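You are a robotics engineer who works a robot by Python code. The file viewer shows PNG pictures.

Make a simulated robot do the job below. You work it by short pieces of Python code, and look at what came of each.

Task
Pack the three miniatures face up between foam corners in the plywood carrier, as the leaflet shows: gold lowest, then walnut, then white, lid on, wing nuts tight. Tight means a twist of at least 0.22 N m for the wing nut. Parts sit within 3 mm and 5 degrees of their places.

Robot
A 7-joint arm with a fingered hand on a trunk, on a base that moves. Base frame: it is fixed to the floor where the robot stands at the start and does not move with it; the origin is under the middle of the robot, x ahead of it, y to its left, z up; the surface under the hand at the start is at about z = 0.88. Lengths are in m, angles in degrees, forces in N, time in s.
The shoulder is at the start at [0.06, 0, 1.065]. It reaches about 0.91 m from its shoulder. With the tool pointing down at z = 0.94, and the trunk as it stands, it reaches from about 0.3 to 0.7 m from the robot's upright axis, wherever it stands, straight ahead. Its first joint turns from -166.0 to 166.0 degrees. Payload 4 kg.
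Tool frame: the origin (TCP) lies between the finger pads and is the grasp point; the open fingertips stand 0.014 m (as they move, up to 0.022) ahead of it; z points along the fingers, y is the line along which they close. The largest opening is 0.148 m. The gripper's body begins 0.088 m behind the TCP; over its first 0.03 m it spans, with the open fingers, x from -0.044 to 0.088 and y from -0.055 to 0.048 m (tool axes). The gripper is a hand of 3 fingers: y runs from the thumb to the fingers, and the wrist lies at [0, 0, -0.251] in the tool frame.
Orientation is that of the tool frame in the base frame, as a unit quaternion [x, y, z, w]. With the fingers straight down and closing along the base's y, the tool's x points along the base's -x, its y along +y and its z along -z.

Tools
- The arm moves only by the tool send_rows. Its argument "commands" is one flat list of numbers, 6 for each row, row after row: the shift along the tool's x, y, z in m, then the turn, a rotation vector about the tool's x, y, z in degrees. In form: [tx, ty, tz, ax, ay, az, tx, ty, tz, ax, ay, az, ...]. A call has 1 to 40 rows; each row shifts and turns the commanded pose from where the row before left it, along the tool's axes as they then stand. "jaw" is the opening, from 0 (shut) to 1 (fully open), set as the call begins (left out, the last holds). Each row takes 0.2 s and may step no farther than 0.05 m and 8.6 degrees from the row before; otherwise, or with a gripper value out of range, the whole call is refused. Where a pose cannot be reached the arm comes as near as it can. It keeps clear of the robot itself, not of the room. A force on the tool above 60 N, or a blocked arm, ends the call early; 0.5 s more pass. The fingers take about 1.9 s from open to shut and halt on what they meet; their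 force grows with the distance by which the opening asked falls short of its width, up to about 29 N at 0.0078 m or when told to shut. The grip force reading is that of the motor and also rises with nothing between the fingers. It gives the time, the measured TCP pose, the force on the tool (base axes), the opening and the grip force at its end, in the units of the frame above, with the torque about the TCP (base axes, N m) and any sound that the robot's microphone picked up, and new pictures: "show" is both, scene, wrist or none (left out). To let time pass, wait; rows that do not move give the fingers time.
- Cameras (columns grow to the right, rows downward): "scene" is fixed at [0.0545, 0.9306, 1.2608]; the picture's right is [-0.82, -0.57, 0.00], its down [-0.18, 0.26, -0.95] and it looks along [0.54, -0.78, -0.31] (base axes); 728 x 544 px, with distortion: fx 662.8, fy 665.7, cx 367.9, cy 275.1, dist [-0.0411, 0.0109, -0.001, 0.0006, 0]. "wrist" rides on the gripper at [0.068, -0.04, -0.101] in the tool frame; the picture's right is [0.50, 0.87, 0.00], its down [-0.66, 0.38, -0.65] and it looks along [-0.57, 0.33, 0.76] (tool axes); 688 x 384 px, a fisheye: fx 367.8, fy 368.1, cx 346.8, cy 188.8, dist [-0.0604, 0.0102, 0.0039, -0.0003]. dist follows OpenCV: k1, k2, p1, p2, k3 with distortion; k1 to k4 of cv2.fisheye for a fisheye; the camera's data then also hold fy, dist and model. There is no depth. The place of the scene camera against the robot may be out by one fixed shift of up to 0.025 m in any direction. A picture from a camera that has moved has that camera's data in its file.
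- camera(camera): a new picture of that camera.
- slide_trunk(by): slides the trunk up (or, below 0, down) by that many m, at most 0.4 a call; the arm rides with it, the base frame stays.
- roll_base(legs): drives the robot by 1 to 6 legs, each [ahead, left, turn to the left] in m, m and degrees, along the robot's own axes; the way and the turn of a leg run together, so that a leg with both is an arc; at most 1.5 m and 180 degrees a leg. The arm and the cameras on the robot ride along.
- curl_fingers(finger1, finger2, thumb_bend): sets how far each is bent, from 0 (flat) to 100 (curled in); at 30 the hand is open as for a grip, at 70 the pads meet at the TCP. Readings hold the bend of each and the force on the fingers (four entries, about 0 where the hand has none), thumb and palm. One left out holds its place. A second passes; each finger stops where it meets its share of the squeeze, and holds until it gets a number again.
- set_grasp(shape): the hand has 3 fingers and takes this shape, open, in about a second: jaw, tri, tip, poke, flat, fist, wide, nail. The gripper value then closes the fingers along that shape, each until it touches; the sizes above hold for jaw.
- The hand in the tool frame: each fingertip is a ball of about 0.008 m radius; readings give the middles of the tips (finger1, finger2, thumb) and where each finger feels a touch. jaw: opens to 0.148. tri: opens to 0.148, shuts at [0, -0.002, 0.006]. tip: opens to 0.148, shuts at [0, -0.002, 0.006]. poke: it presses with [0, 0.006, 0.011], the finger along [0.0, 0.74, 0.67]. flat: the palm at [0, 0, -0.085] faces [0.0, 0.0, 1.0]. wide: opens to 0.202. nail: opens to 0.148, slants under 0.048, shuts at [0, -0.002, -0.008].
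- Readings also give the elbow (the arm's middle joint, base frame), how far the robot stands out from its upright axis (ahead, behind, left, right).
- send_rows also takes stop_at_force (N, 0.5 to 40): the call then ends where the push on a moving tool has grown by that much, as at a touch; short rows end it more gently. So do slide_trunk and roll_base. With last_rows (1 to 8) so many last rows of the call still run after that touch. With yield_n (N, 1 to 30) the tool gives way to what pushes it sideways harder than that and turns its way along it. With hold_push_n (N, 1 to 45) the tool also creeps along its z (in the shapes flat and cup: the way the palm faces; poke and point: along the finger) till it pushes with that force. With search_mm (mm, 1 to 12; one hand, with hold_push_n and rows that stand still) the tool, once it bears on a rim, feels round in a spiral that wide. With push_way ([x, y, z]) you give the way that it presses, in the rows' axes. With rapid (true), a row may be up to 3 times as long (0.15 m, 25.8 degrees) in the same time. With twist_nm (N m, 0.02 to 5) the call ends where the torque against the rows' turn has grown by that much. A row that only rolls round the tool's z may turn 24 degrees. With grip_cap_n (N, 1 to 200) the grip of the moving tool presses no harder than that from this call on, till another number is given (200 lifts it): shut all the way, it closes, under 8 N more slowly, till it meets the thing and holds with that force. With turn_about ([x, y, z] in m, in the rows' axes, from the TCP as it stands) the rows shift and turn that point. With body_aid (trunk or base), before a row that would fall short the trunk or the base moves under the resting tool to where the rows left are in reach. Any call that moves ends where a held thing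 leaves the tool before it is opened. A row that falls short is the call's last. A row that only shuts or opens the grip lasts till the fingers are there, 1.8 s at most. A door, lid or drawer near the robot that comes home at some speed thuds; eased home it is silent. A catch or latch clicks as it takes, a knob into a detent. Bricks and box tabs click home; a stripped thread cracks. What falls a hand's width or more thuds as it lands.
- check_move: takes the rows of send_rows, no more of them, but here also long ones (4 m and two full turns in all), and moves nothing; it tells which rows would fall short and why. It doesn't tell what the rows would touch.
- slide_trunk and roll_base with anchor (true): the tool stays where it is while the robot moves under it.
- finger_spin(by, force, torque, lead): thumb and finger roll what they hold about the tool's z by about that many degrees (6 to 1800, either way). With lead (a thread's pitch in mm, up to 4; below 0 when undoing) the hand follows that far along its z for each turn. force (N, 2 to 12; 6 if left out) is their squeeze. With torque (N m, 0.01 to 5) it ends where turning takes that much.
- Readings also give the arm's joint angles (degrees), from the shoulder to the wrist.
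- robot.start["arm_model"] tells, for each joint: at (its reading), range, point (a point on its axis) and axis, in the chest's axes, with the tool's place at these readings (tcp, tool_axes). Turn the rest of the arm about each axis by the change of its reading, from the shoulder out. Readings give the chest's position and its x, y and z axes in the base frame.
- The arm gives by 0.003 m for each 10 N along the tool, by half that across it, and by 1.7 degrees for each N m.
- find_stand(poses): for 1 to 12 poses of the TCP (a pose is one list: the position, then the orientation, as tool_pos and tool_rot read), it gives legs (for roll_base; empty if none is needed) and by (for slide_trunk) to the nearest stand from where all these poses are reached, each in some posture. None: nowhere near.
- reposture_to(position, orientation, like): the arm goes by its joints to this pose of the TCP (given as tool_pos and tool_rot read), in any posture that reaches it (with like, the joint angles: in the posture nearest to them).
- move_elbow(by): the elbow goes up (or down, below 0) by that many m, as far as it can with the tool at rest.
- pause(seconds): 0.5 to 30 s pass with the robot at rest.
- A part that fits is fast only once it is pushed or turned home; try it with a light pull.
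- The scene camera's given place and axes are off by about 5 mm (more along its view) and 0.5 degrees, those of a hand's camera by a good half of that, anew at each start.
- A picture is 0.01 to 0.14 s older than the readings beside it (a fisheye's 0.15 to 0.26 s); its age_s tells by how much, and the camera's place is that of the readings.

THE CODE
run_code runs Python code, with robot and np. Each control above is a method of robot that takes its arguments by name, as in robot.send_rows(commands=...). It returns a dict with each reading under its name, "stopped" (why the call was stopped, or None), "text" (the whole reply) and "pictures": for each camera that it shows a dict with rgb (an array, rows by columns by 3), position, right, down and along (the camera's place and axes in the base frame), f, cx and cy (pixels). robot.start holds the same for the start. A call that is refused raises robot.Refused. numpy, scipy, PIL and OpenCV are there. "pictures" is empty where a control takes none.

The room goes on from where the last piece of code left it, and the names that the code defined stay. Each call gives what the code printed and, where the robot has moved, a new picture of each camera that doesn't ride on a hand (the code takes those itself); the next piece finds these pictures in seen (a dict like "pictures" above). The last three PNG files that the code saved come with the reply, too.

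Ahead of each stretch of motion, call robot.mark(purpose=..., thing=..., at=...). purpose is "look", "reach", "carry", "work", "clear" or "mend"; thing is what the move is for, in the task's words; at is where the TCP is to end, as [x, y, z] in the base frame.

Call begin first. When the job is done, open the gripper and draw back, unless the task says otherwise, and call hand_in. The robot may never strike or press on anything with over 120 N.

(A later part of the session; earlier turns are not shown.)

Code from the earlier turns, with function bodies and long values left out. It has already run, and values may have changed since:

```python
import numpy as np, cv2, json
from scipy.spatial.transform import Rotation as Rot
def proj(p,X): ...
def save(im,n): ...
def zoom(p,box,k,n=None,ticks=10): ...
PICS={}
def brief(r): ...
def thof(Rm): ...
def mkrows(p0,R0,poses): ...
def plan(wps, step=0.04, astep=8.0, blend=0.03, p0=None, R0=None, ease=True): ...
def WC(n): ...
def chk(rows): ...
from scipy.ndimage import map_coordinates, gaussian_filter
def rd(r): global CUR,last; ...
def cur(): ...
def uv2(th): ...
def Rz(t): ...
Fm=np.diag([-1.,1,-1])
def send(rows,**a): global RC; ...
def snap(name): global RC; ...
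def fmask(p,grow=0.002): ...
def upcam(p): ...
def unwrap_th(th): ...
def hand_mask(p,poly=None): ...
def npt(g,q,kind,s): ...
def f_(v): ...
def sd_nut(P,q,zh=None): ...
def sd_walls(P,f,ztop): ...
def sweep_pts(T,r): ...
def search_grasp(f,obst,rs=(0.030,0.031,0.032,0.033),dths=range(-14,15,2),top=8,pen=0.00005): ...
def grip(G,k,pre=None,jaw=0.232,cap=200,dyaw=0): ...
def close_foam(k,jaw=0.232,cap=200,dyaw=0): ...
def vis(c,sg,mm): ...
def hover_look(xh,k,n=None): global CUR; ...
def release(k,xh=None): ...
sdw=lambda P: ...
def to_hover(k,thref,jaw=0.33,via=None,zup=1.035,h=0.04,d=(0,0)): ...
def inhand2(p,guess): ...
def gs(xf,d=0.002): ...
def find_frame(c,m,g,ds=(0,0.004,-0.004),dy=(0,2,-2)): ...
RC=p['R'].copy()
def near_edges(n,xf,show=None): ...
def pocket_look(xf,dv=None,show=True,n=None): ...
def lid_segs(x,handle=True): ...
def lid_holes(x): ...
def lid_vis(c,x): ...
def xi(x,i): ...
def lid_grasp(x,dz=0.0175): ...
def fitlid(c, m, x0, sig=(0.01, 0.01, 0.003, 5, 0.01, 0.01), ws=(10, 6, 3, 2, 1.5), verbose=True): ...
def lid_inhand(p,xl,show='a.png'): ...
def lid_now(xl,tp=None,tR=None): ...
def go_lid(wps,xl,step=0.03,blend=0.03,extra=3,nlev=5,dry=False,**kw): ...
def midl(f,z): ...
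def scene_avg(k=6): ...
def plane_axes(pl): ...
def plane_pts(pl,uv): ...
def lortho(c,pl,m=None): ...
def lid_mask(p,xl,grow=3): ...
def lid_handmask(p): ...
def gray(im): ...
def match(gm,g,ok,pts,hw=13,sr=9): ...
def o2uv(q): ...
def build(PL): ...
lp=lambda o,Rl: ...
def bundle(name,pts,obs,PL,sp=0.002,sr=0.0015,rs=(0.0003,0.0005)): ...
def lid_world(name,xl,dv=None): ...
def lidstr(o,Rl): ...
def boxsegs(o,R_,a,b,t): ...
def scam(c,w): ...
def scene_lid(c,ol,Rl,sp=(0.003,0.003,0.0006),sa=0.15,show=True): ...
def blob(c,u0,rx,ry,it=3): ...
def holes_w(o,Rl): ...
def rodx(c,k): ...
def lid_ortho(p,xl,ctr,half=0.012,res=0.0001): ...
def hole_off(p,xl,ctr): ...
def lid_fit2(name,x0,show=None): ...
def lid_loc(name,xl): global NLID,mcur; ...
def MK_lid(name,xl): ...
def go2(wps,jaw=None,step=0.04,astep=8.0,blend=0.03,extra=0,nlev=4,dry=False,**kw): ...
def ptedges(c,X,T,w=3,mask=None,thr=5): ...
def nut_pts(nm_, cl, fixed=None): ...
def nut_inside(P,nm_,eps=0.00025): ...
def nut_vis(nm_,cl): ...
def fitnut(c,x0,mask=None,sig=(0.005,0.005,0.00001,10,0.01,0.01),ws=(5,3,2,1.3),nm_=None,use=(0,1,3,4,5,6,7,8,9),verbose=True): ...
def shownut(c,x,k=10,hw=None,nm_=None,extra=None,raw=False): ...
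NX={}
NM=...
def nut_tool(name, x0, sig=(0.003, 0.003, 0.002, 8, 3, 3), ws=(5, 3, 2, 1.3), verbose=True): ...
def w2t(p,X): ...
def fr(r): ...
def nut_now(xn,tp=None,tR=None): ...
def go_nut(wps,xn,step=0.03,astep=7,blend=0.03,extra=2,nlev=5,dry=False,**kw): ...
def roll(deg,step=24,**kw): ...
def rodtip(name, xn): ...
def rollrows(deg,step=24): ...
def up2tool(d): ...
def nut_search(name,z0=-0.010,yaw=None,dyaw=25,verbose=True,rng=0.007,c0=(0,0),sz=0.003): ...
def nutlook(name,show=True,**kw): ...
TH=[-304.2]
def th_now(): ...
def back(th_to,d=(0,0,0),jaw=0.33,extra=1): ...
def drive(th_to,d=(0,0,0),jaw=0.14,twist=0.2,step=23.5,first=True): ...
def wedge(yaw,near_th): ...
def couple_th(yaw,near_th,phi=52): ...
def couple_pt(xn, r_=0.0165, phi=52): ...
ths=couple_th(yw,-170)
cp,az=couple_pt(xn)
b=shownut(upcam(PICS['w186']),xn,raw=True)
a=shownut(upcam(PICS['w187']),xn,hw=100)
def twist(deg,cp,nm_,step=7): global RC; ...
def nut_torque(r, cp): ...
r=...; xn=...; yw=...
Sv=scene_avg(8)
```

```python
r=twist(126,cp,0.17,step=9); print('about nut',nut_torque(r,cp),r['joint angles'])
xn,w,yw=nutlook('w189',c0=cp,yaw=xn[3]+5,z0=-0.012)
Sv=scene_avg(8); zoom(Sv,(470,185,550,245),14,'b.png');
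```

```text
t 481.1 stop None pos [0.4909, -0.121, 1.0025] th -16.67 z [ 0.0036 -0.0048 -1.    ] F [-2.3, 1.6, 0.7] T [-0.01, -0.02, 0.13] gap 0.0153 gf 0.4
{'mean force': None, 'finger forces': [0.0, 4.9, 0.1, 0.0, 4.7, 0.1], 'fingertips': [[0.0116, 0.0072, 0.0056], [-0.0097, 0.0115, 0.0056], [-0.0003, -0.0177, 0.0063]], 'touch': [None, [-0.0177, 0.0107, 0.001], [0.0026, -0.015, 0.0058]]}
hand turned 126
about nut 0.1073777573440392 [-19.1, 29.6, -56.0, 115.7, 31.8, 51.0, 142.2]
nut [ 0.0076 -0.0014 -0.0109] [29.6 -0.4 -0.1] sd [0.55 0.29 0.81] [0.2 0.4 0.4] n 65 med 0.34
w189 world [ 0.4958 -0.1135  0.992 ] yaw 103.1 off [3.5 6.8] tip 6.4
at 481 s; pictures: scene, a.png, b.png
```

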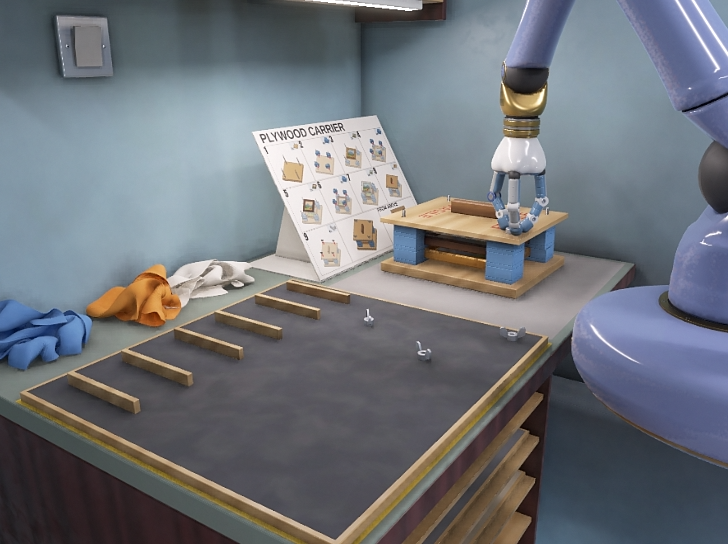

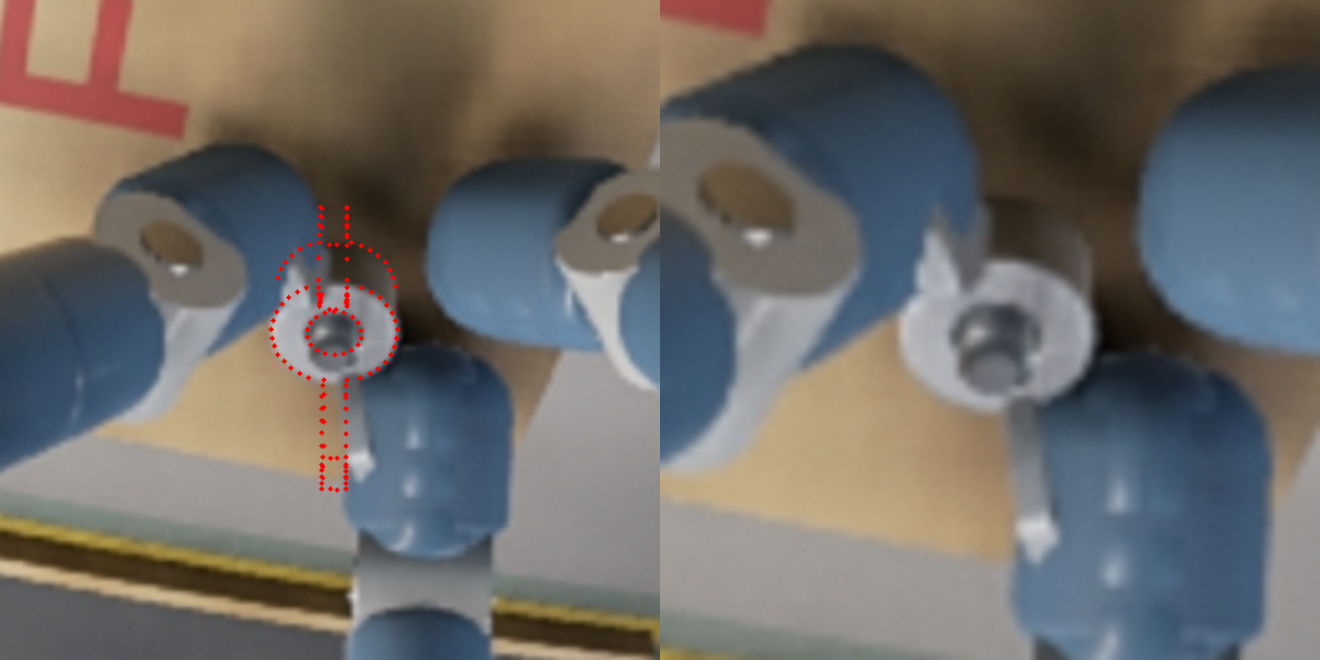

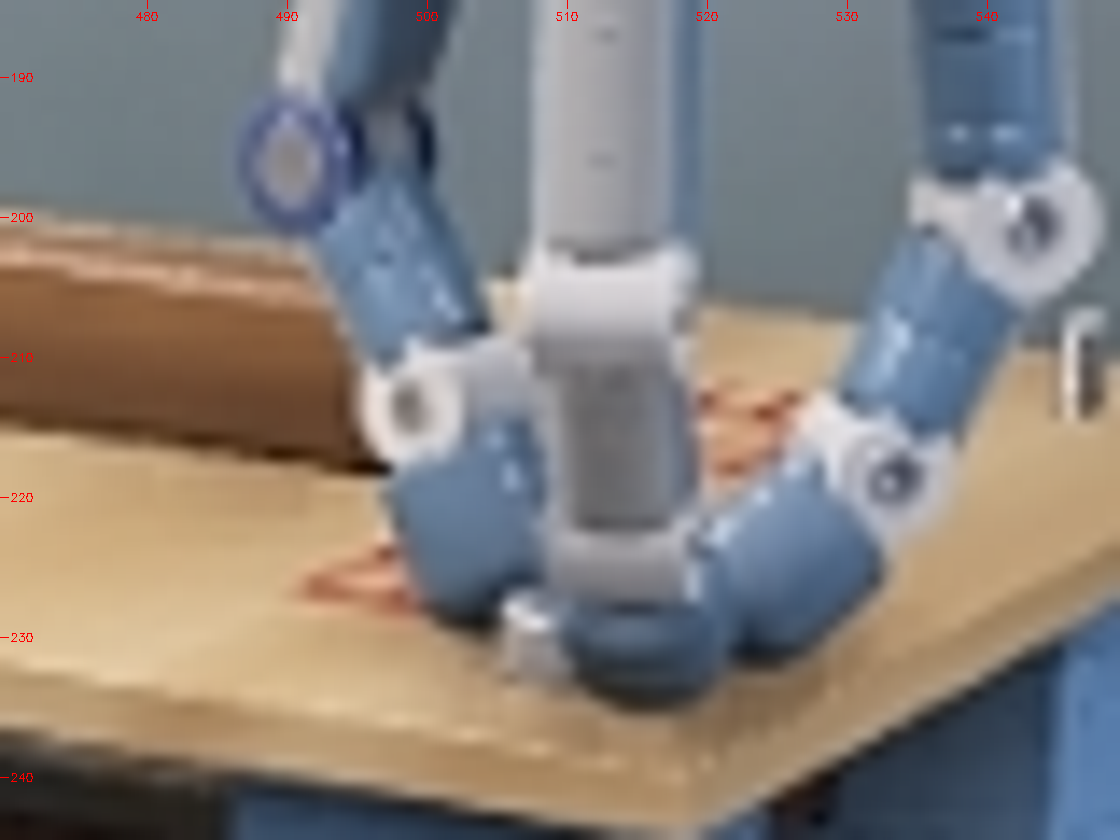

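```python
yw_est=(43+thof(RC)+90)%180; ths=couple_th(yw_est,-62); print(yw_est,ths)
def back2(th_to,d=(0,0,0),jaw=0.42,extra=1):
    deg=th_now()-th_to; rows=[0,0,0,0,0,-8]+list(Rz(-8).T@RC.T@np.array(d,float))+[0,0,-8]+rollrows(deg+16,23.5)+[0.0]*6*extra
    r=send(rows,jaw=jaw); TH[0]=th_to; th_now(); brief(r); return r
r=back2(ths,d=(0.002,0.004,0))
xn,w,yw=nutlook('w190',rng=0.009,z0=-0.012); print(last['joint angles']); cp,az=couple_pt(xn); print(cp,az,couple_th(yw,ths))
Sv=scene_avg(8); zoom(Sv,(470,185,550,245),14,'b.png');
```

```text
116.15222728832451 -41.847772711675475
t 484.9 stop None pos [0.4931, -0.1189, 1.0011] th -42.10 z [-2.0e-04 -4.5e-03 -1.0e+00] F [-0.7, -0.1, 0.1] T [-0.03, 0.0, 0.0] gap 0.0617 gf 0.1
nut [ 0.0061  0.0014 -0.0111] [73.1  0.3  0.2] sd [0.29 0.17 0.42] [0.2 0.3 0.3] n 107 med 0.25
w190 world [ 0.4959 -0.1131  0.9899] yaw 121.1 off [3.  5.5] tip 6.4
[39.4, 20.0, 15.8, 115.6, -7.8, 45.4, -157.1]
[-0.00714471 -0.004125  ] 30 -36.863135971249164
at 485 s; pictures: scene, a.png, b.png
```

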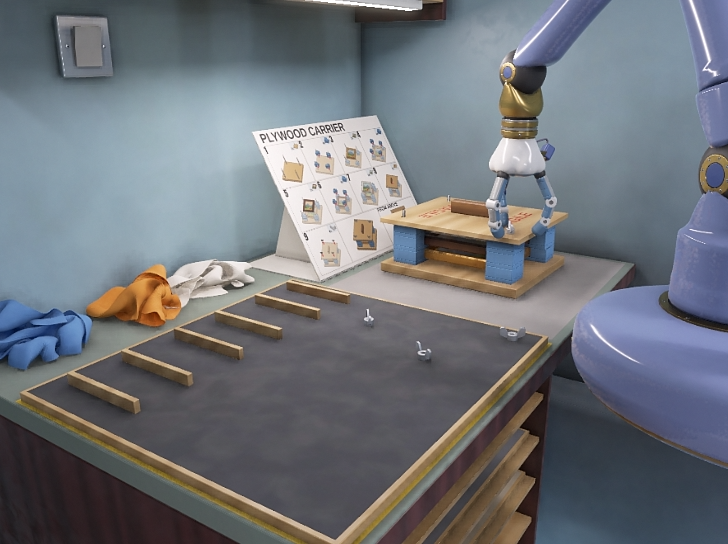

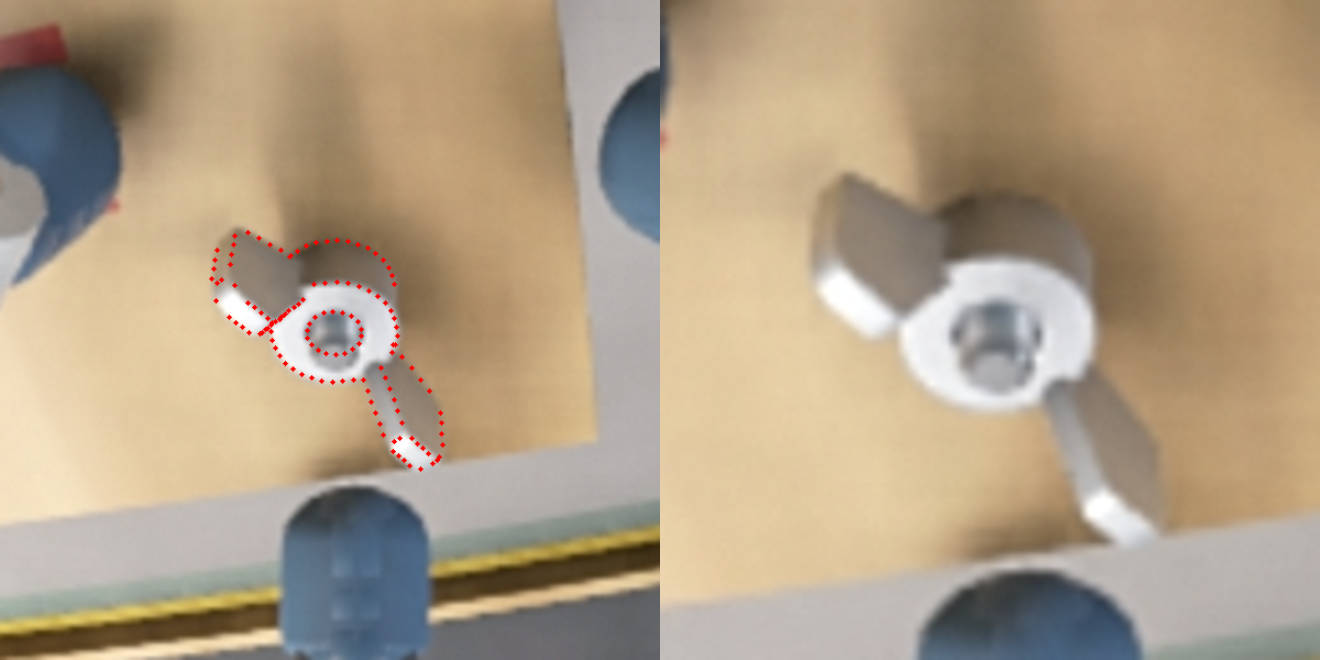

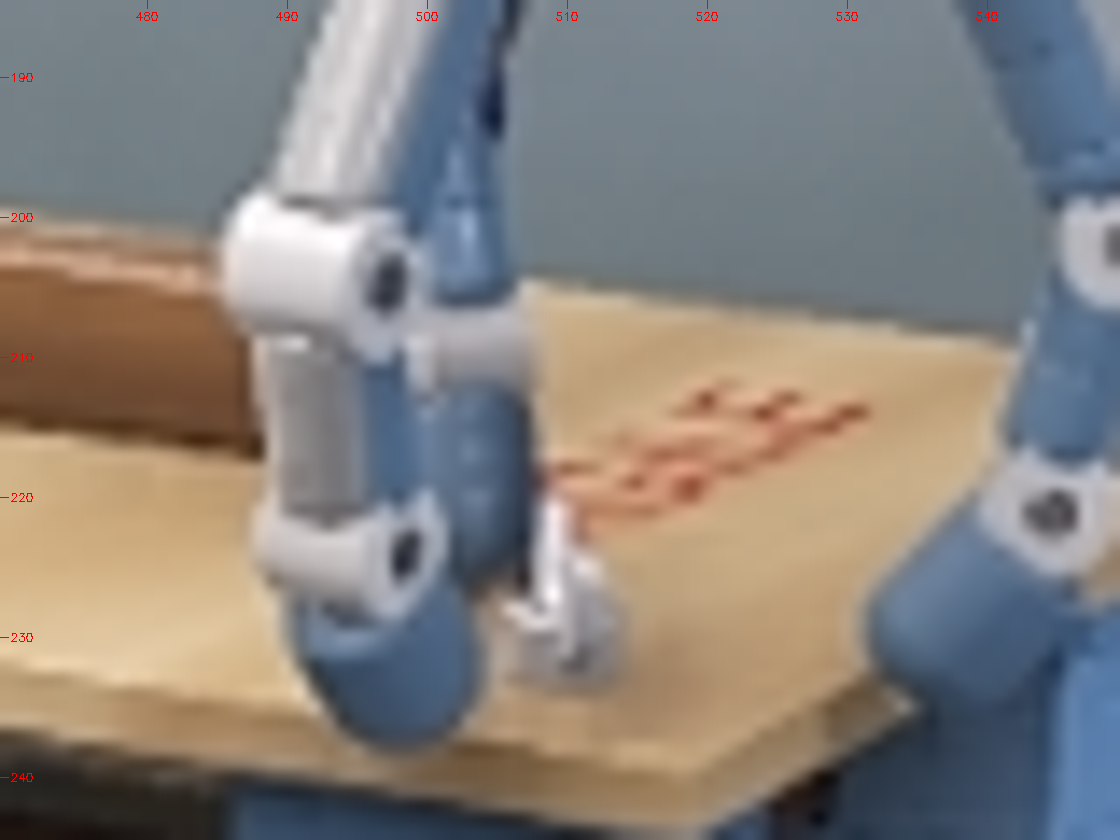

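```python
r=send(up2tool([0.0075,0.0037,0.0003])+[0,0,0]+up2tool([0.0042,0.0021,0])+[0,0,0]+[0.0]*6*1,jaw=0.115); brief(r); fr(r)
xn,w,yw=nutlook('w191',show=False,c0=cp,yaw=xn[3],z0=-0.0115); a=shownut(upcam(PICS['w191']),xn,hw=100)
if np.linalg.norm(xn[:2]-cp)<0.0045:
    r=twist(297,cp,0.23,step=9); print('about nut',nut_torque(r,cp),r['joint angles'])
    xn,w,yw=nutlook('w192',show=False,c0=cp,yaw=xn[3]+40,dyaw=30,z0=-0.012); save(np.hstack([a,shownut(upcam(PICS['w192']),xn,hw=100)]),'a.png')
Sv=scene_avg(8); zoom(Sv,(470,185,550,245),14,'b.png');
```

```text
t 486.0 stop None pos [0.497, -0.1062, 1.0025] th -42.20 z [-2.0e-04 -4.5e-03 -1.0e+00] F [1.1, -0.8, -0.9] T [0.0, 0.02, 0.01] gap 0.0188 gf 7.4
{'mean force': None, 'finger forces': [0.1, 0.0, 0.0, 0.0, 0.7, 0.0], 'fingertips': [[0.0154, 0.0093, 0.0053], [-0.016, 0.0096, 0.0055], [-0.0002, -0.018, 0.0061]], 'touch': [None, None, [0.0052, -0.0129, 0.0066]]}
nut [-0.0073 -0.0049 -0.0113] [73.5 -0.1  0.6] sd [0.22 0.15 0.4 ] [0.2 0.4 0.3] n 88 med 0.20
w191 world [ 0.4956 -0.1137  0.9904] yaw 121.4 off [-1.3 -8.7] tip 4.5
orientation resync
t 488.4 stop stopped in row 8: the torque grew by the amount asked; the commanded pose is now the measured one pos [0.5055, -0.1136, 1.0023] th -108.76 z [ 7.0e-04 -8.2e-03 -1.0e+00] F [2.8, -0.4, -0.4] T [-0.04, 0.02, 0.18] gap 0.0162 gf 0.0
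{'mean force': None, 'finger forces': [3.0, 0.1, 0.0, 0.0, 5.9, 0.1], 'fingertips': [[0.0161, 0.0078, 0.0065], [-0.0141, 0.0075, 0.0057], [0.0003, -0.0149, 0.0062]], 'touch': [[0.0133, 0.0087, 0.0064], None, [0.0031, -0.0203, -0.0004]]}
hand turned 67
about nut 0.17225889258064775 [25.2, 20.3, 1.0, 113.6, -1.0, 45.9, -94.8]
nut [-0.0075 -0.0029 -0.0122] [93.8 -0.2  0. ] sd [0.5  0.34 0.93] [0.6 0.5 0.5] n 38 med 0.36
w192 world [ 0.4965 -0.1132  0.9909] yaw 75.0 off [-8.1 -0.4] tip 4.6
at 488 s; pictures: scene, a.png, b.png
```

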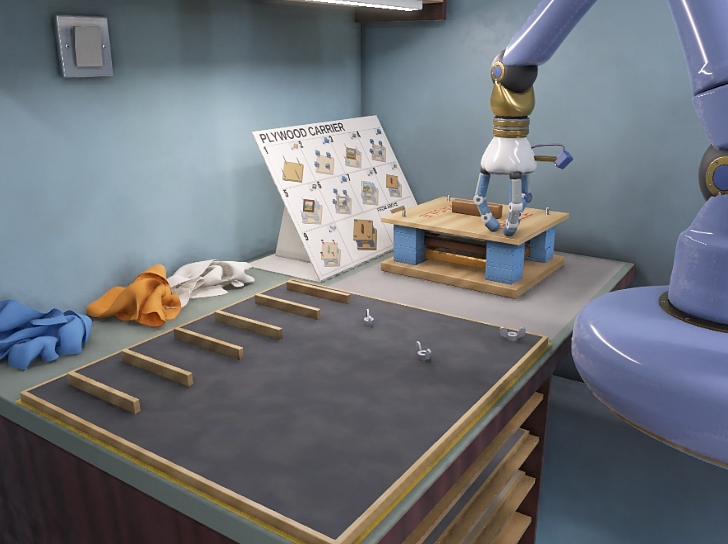

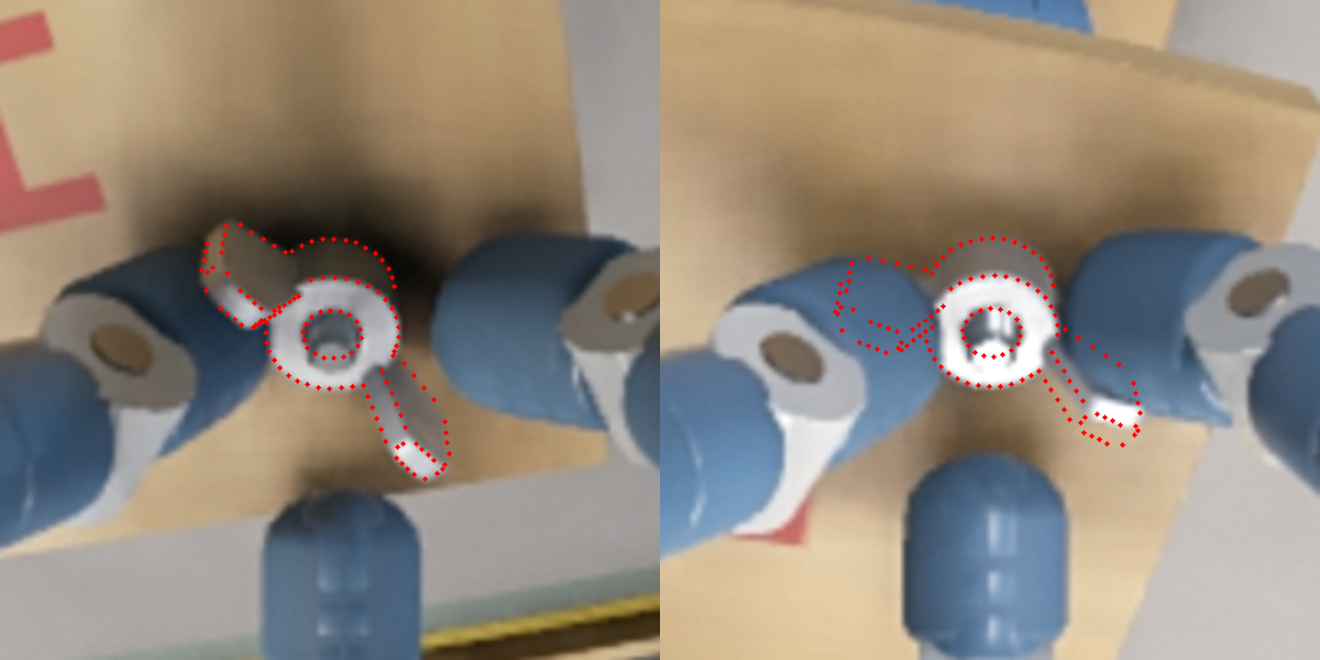

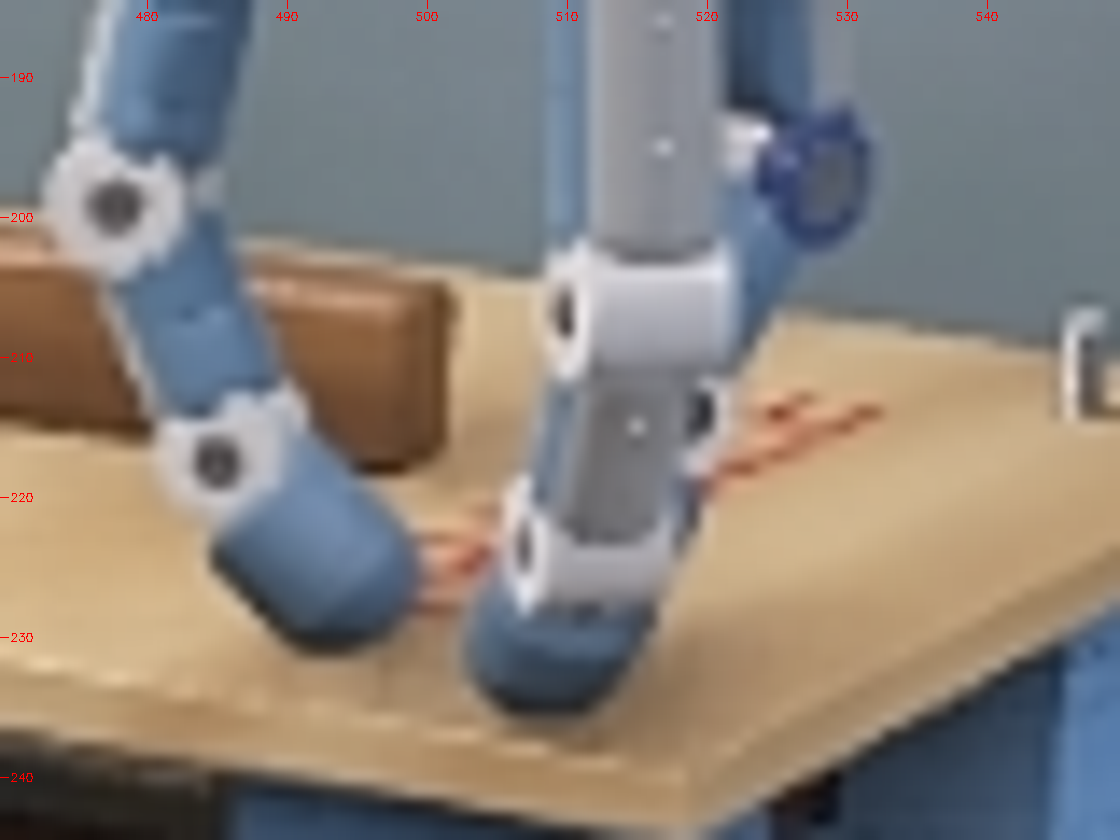

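```python
p=PICS['w192']; cu=upcam(p); ims=[]
for y0 in(100,108,116):
    x_=fitnut(cu,np.r_[xn[:3],y0,0,0],fmask(p,grow=-0.0015),sig=(0.003,0.003,0.001,8,0.3,0.3),ws=(3,2,1.3)); 
ex=[]
for t in np.array(last['fingertips']):
    X=Fm@t-[0,0,0.0027]; d=X-cu['position']; d/=np.linalg.norm(d); u=np.cross(d,[0,0,1.]); u/=np.linalg.norm(u); w_=np.cross(d,u); an=np.linspace(0,2*np.pi,40)[:,None]; ex.append(X+0.008*(np.cos(an)*u+np.sin(an)*w_))
x_=fitnut(cu,np.r_[xn[:3],108,0,0],fmask(p,grow=-0.0015),sig=(0.003,0.003,0.001,8,0.3,0.3),ws=(3,2,1.3))
save(np.hstack([shownut(cu,x_,hw=80,extra=np.concatenate(ex)),shownut(cu,x_,hw=80,raw=True)]),'a.png')
print(last['text'])
```

```text
nut [-0.0074 -0.0027 -0.0126] [ 1.038e+02 -1.000e-01 -0.000e+00] sd [0.34 0.23 0.62] [0.6 0.3 0.3] n 45 med 0.39
nut [-0.0074 -0.0028 -0.0126] [103.8  -0.   -0. ] sd [0.34 0.23 0.62] [0.6 0.3 0.3] n 45 med 0.38
nut [-0.0074 -0.0028 -0.0126] [116.  -0.  -0.] sd [0.34 0.23 0.62] [8.  0.3 0.3] n 38 med 0.41
nut [-0.0074 -0.0028 -0.0126] [103.8  -0.   -0. ] sd [0.34 0.23 0.62] [0.6 0.3 0.3] n 45 med 0.38
time_s: 488.4
tool_pos: [0.5055, -0.1136, 1.0023]
tool_rot: [0.163, 0.987, -0.004, 0.001]
ft_force: [2.8, -0.4, -0.4]
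wrist_torque: [-0.04, 0.02, 0.18]
finger_gap: 0.0162
gripper_force: 0.0
shape: jaw
bend: [64.0, 66.0, 66.0]
finger forces: [3.0, 0.1, 0.0, 0.0, 5.9, 0.1]
fingertips: [[0.0161, 0.0078, 0.0065], [-0.0141, 0.0075, 0.0057], [0.0003, -0.0149, 0.0062]]
touch: [[0.0133, 0.0087, 0.0064], -, [0.0031, -0.0203, -0.0004]]
joint angles: [25.2, 20.3, 1.0, 113.6, -1.0, 45.9, -94.8]
elbow: [0.2669, -0.005, 1.4491]
joints allow a turn about the tool's z of: [320.0, -130.0]
trunk travel left (down, up): [-0.584, 0.006]
robot x, y, heading: [0.0697, 0.0574, -0.3]
stands out: [0.493, 0.324, 0.329, 0.318]
chest position: [0.0723, 0.0584, 1.1479]
chest axes: [[1.0, -0.0018, -0.0003], [0.0018, 1.0, 0.0], [0.0003, 0.0, 1.0]]
stopped in row 8: the torque grew by the amount asked; the commanded pose is now the measured one
at 488 s; pictures: a.png
```

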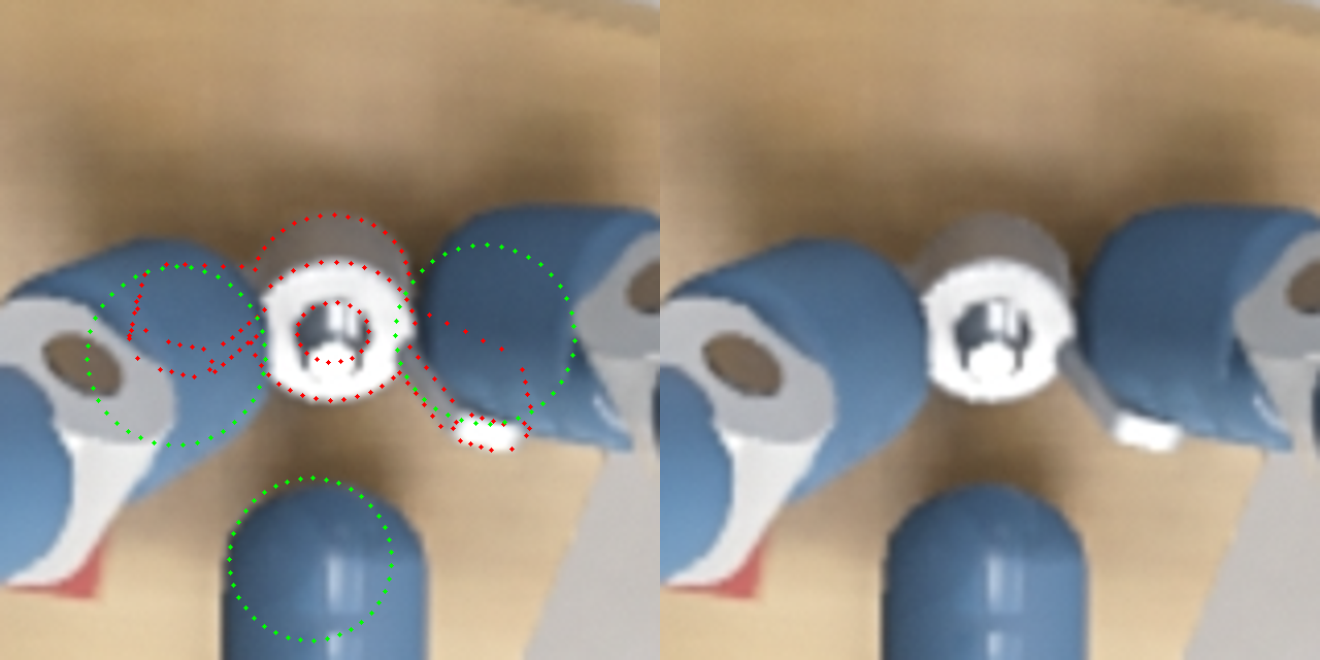

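```python
def tq(cp,n=1):
    return nut_torque(last,cp)
def nutfine(name,x0,show=True):
    p=snap(name) if name not in PICS else PICS[name]; cu=upcam(p); m=fmask(p,grow=-0.0015); best=None
    x_=nut_search(name,z0=x0[2],yaw=x0[3],dyaw=18,c0=x0[:2],rng=0.003,verbose=False,sz=0.001)
    X,T,L=nut_pts(NM,None); g=gaussian_filter(cu['rgb'].astype(np.float32).min(2),0.6); sc=[]
    for yw in np.arange(x0[3]-22,x0[3]+22,0.5):
        W=np.array([[s*r_,0,0.010] for s in(1,-1) for r_ in(0.012,0.0135,0.015)]); f=lambda off:map_coordinates(g,proj(cu,x_[:3]+(W+[0,off,0])@Rz(yw).T)[:,::-1].T,order=1); d=(f(0.0007)+f(-0.0007)-f(0.0028)-f(-0.0028)).reshape(2,3).mean(1); sc.append((np.clip(d,0,None).sum(),yw))
    x_[3]=max(sc)[1]; yw=(x_[3]+thof(p['R'])+90)%180; e=np.array([np.cos(np.radians(x_[3])),np.sin(np.radians(x_[3]))]); out=[]
    for t in np.array(last['fingertips']):
        d=(Fm@t)[:2]-x_[:2]; out.append((round(float(d@e)*1e3,1),round(float(d[1]*e[0]-d[0]*e[1])*1e3,1)))
    print(name,'nut in hand',(x_[:3]*1e3).round(1),'%.1f'%x_[3],'world yaw %.1f'%yw,'tips along/across',out)
    return x_,yw
xn=x_.copy(); ims=[]
r=send([0,0,0.0015,0,0,6,0,0,0,0,0,6]+[0.0]*6,turn_about=up2tool([cp[0],cp[1],0])); th_now(); brief(r); fr(r); print('about nut %.3f'%tq(xn[:2]))
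xn,yw=nutfine('w193',xn+[0,0,0.001,4,0,0]); cu=upcam(PICS['w193']); save(np.hstack([shownut(cu,xn,hw=80),shownut(cu,xn,hw=80,raw=True)]),'a.png')
```

```text
t 489.5 stop None pos [0.5052, -0.1156, 1.0042] th -120.60 z [ 0.0017 -0.0088 -1.    ] F [5.5, -0.1, 0.0] T [-0.01, 0.07, 0.26] gap 0.0173 gf 0.1
{'mean force': None, 'finger forces': [6.0, 0.1, 0.0, 0.0, 10.2, 0.0], 'fingertips': [[0.017, 0.0082, 0.0054], [-0.0141, 0.0075, 0.0057], [-0.0009, -0.0159, 0.0065]], 'touch': [[0.015, 0.009, 0.0062], None, [0.002, -0.0209, -0.0004]]}
about nut 0.267
w193 nut in hand [ -7.9  -2.6 -12.3] 105.8 world yaw 75.2 tips along/across [(12.9, 5.8), (3.7, -24.0), (-15.2, -4.9)]
at 490 s; pictures: scene, a.png
```

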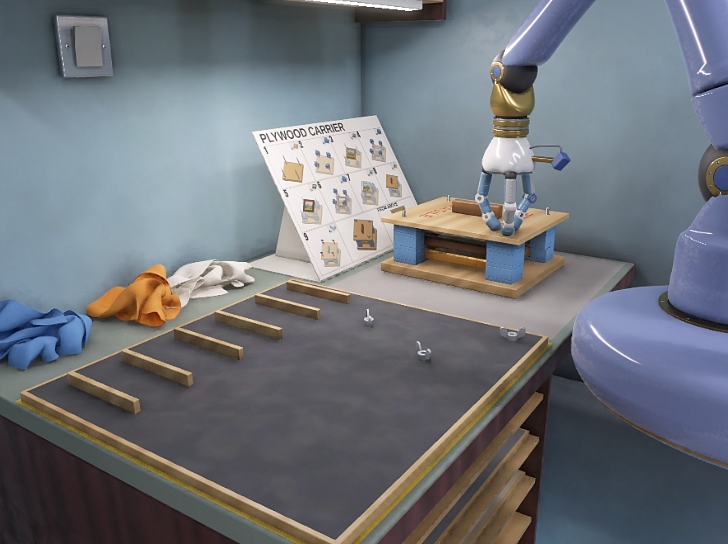

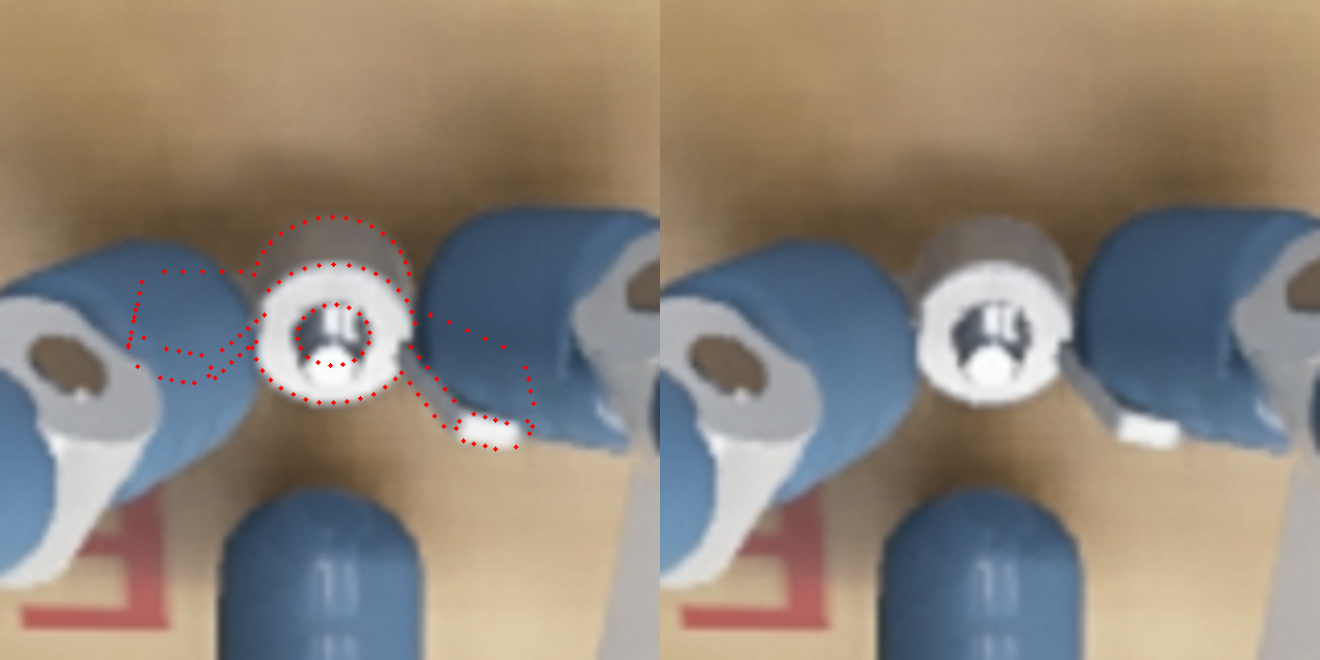

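```python
r=send([0,0,0,0,0,5]*2+[0.0]*6,turn_about=up2tool([cp[0],cp[1],0])); th_now(); brief(r); fr(r); print('about nut %.3f'%tq(xn[:2]),r['text'].split('\n')[-1])
xn,yw=nutfine('w194',xn+[0,0,0,2,0,0]); cu=upcam(PICS['w194']); save(np.hstack([shownut(cu,xn,hw=80),shownut(cu,xn,hw=80,raw=True)]),'a.png')
```

```text
t 490.6 stop None pos [0.5054, -0.1171, 1.0028] th -130.71 z [-4.000e-04 -1.260e-02 -9.999e-01] F [3.4, -2.8, 2.5] T [-0.01, 0.09, 0.31] gap 0.0167 gf 0.1
{'mean force': None, 'finger forces': [7.9, 0.0, 0.0, 0.0, 12.8, 0.0], 'fingertips': [[0.0156, 0.0085, 0.0063], [-0.0141, 0.0075, 0.0057], [0.0009, -0.017, 0.0059]], 'touch': [[0.0144, 0.0086, 0.006], None, [0.0022, -0.0217, -0.002]]}
about nut 0.299 chest axes: [[1.0, -0.0018, -0.0003], [0.0018, 1.0, 0.0002], [0.0003, -0.0002, 1.0]]
w194 nut in hand [ -7.   -3.  -12.7] 104.3 world yaw 63.7 tips along/across [(13.3, 5.5), (5.0, -23.0), (-15.0, -2.4)]
at 491 s; pictures: scene, a.png
```

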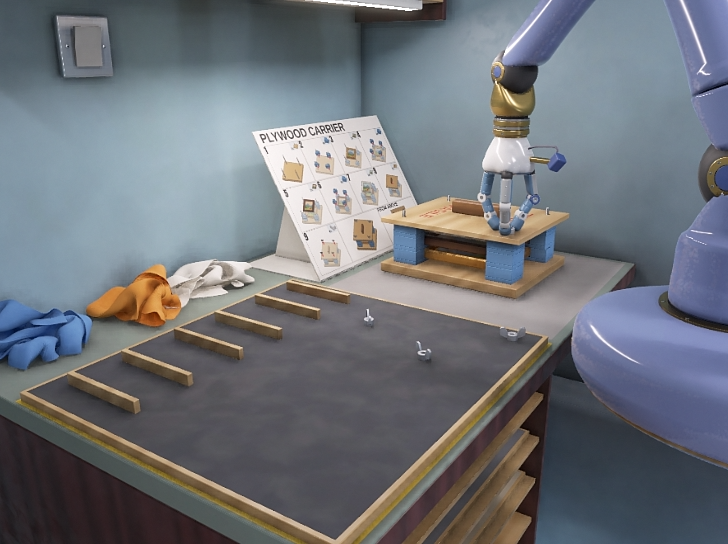

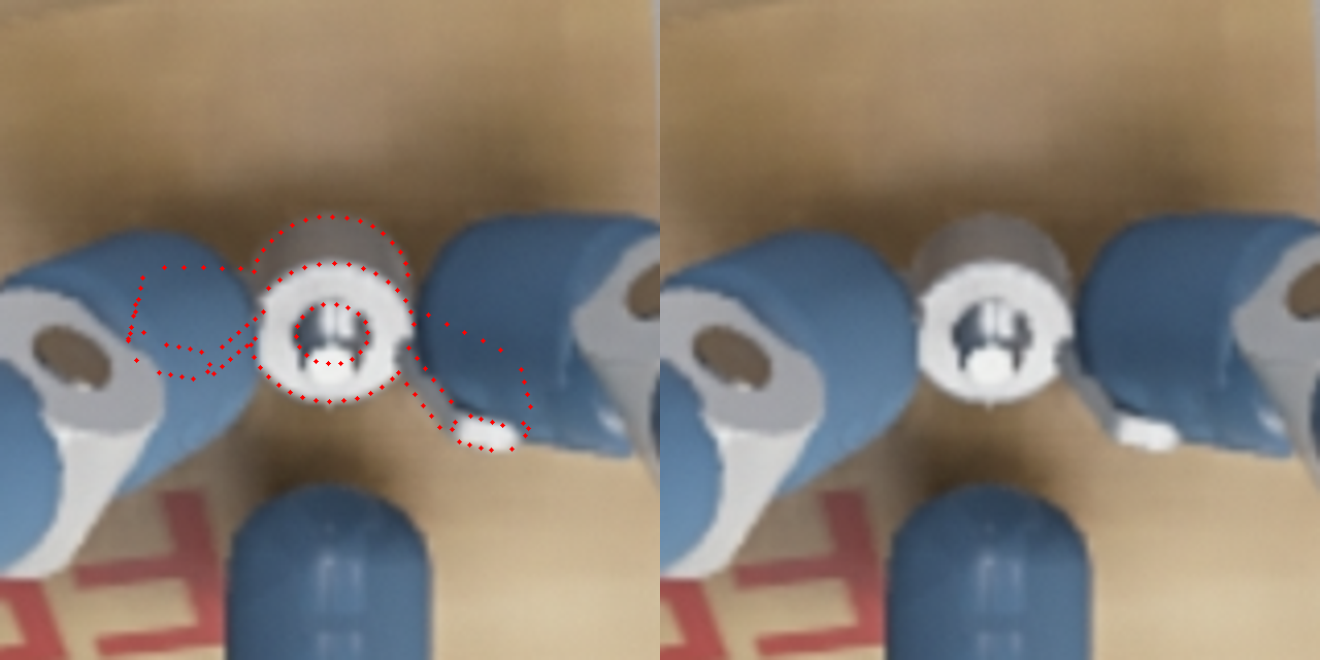

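```python
NUTYAW={'NL':63.7}
def leave_and_go(cp,wps,jaw=0.21,step=0.045,astep=8,blend=0.04,extra=2):
    # unload the wings about the nut's axis, then up and away, in one flow
    p0=cur()[0]; A=p0+RC@Fm@np.array([cp[0],cp[1],0]); poses=[]
    for a,dz in((8,0),(16,0),(24,0.004)): poses.append((A+Rz(a)@(p0-A)+[0,0,dz],Rz(a)@RC))
    q1,R1=poses[-1]; th1=th_now()+24; K=[(q1[0],q1[1],1.032,th1+6)]+list(wps)
    _,_,ps=plan([(w[0],w[1],w[2],w[3]-th1+unwrap_th(thof(R1))) for w in K],step,astep,blend,p0=q1,R0=R1)
    rows=mkrows(p0,RC,poses+ps)+[0.0]*6*extra; ok,t=chk(rows)
    if not ok: print(t); return
    r=send(rows,jaw=jaw); TH[0]=wps[-1][3]; th_now(); brief(r); return r
print(th_now())
q=NX['N1']; th=q[3]-90; g=q[:2]-0.0012*uv2(th)[:2]
robot.mark(purpose='reach',thing='wing nut',at=[g[0],g[1],0.907])
r=leave_and_go(cp,[(0.49,-0.02,1.035,-105),(g[0],g[1],0.965,th),(g[0],g[1],0.927,th)],blend=0.025)
p=snap('w195'); c=WC('w195'); xw=fitnut(c,[q[0],q[1],0.8960,q[3]],fmask(p,grow=-0.0005),sig=(0.005,0.005,0.002,10,0.01,0.01),ws=(10,6,3,2,1.3)); print(w2t(p,xw[:3]))
save(shownut(c,xw,hw=100),'a.png'); save(cv2.resize(p['rgb'],None,fx=2,fy=2,interpolation=cv2.INTER_CUBIC),'c.png')
Sv=scene_avg(8); zoom(Sv,(374,151,584,301),6,'b.png');
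```

```text
-130.69948946030925
t 494.0 stop None pos [0.4664, 0.2302, 0.9252] th -120.13 z [ 0.0025  0.0014 -1.    ] F [0.4, -0.1, -0.6] T [0.0, -0.01, 0.02] gap 0.0302 gf 0.0
nut [0.4686 0.2272 0.8965] [-29.4  -0.    0. ] sd [0.31 0.03 0.48] [0.1 0.  0. ] n 108 med 0.19
[ 0.00261104 -0.0018072  -0.02890751]
at 494 s; pictures: scene, a.png, c.png, b.png
```

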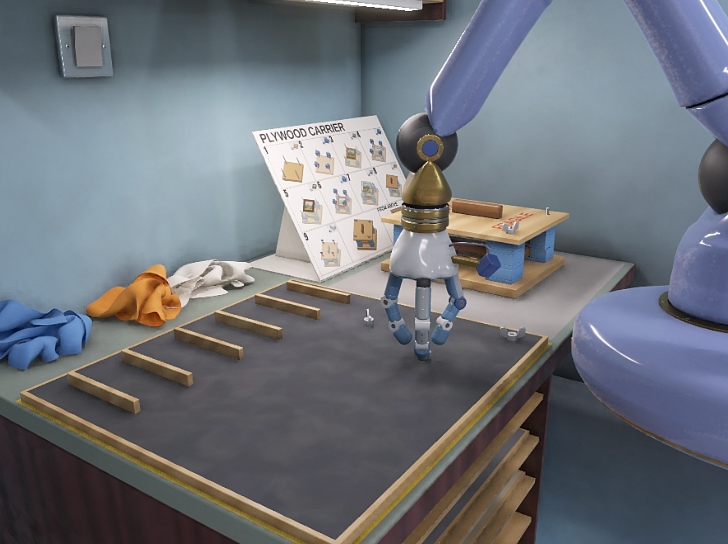

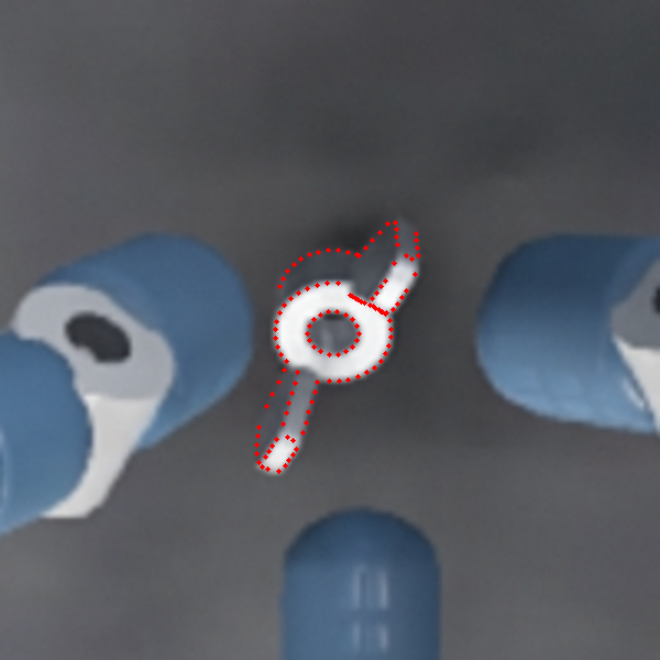

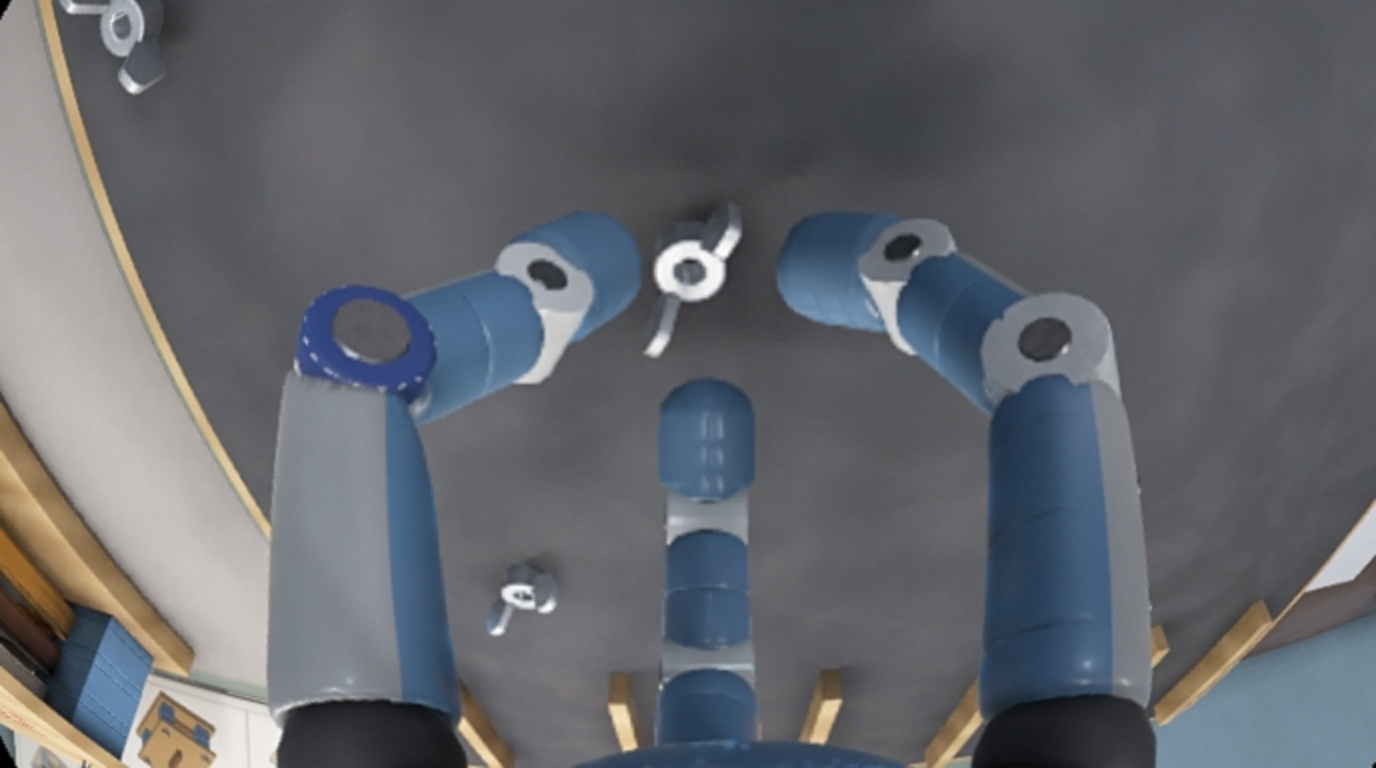

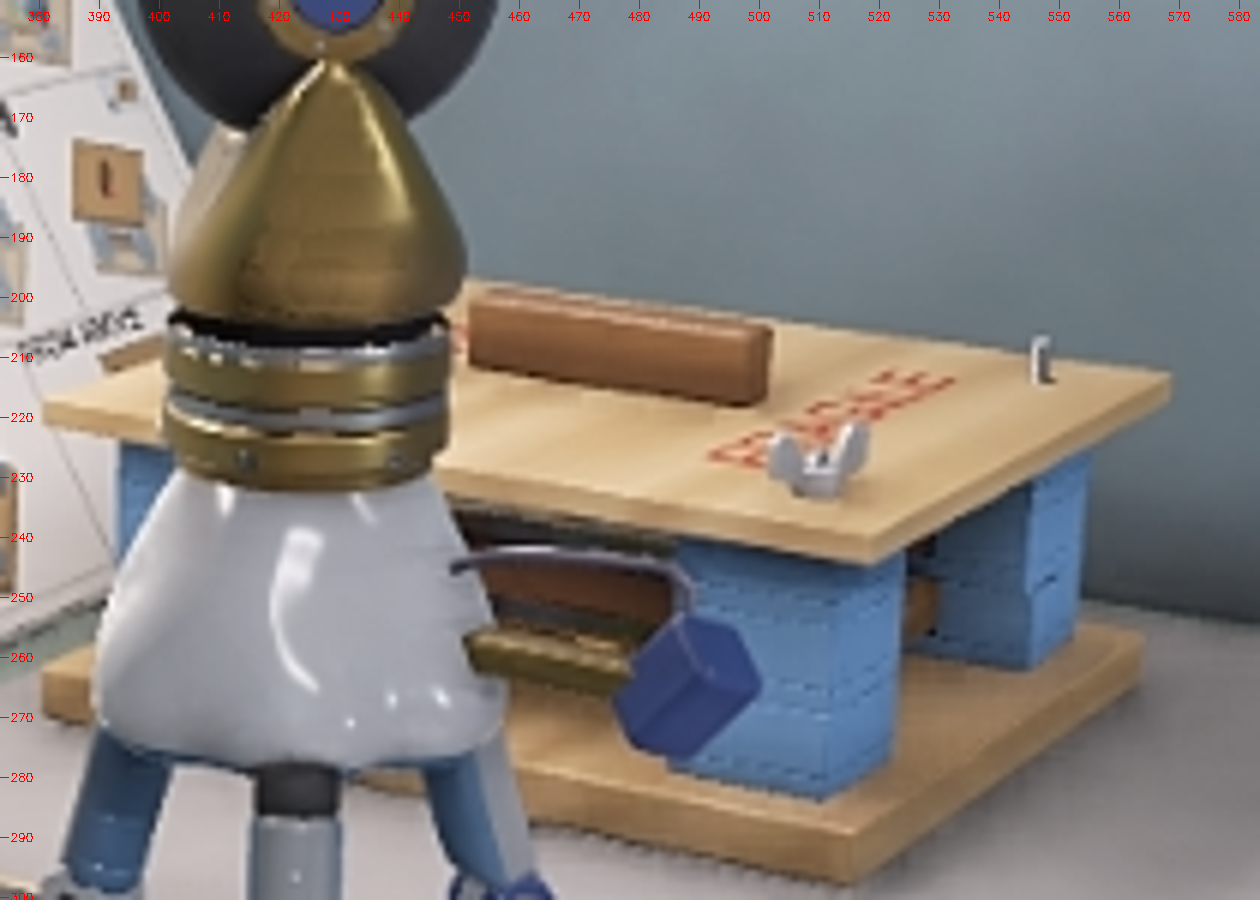

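```python
r=send(up2tool([0.0018,-0.0004,-0.005])+[0,0,-0.6]+up2tool([0.0004,0,-0.008])+[0,0,0]+up2tool([0,0,-0.004])+[0,0,0]+[0.0]*6*4,hold_push_n=5); brief(r); fr(r)
p=snap('w196'); xn=nut_search('w196',z0=-0.0095,yaw=0,dyaw=9,rng=0.005)
save(shownut(upcam(p),xn,hw=100),'a.png')
```

```text
t 495.8 stop None pos [0.4698, 0.2289, 0.9071] th -119.55 z [ 0.0024  0.0014 -1.    ] F [-0.4, -0.5, 4.3] T [-0.06, -0.02, 0.01] gap 0.0313 gf 0.0
{'mean force': [0.15, -0.23, 6.59], 'finger forces': [0.4, 1.4, 0.1, 0.0, 2.1, 0.0], 'fingertips': [[0.0198, 0.0116, 0.0055], [-0.0196, 0.0125, 0.0059], [-0.0004, -0.0229, 0.0057]], 'touch': [[0.0193, 0.0114, 0.0155], [-0.0189, 0.0115, 0.0154], [0.0011, -0.0254, 0.0147]]}
nut [-0.0007 -0.0021 -0.0099] [ 0.1 -0.4 -0.3] sd [0.29 0.16 0.45] [0.2 0.3 0.3] n 103 med 0.20
at 496 s; pictures: scene, a.png
```

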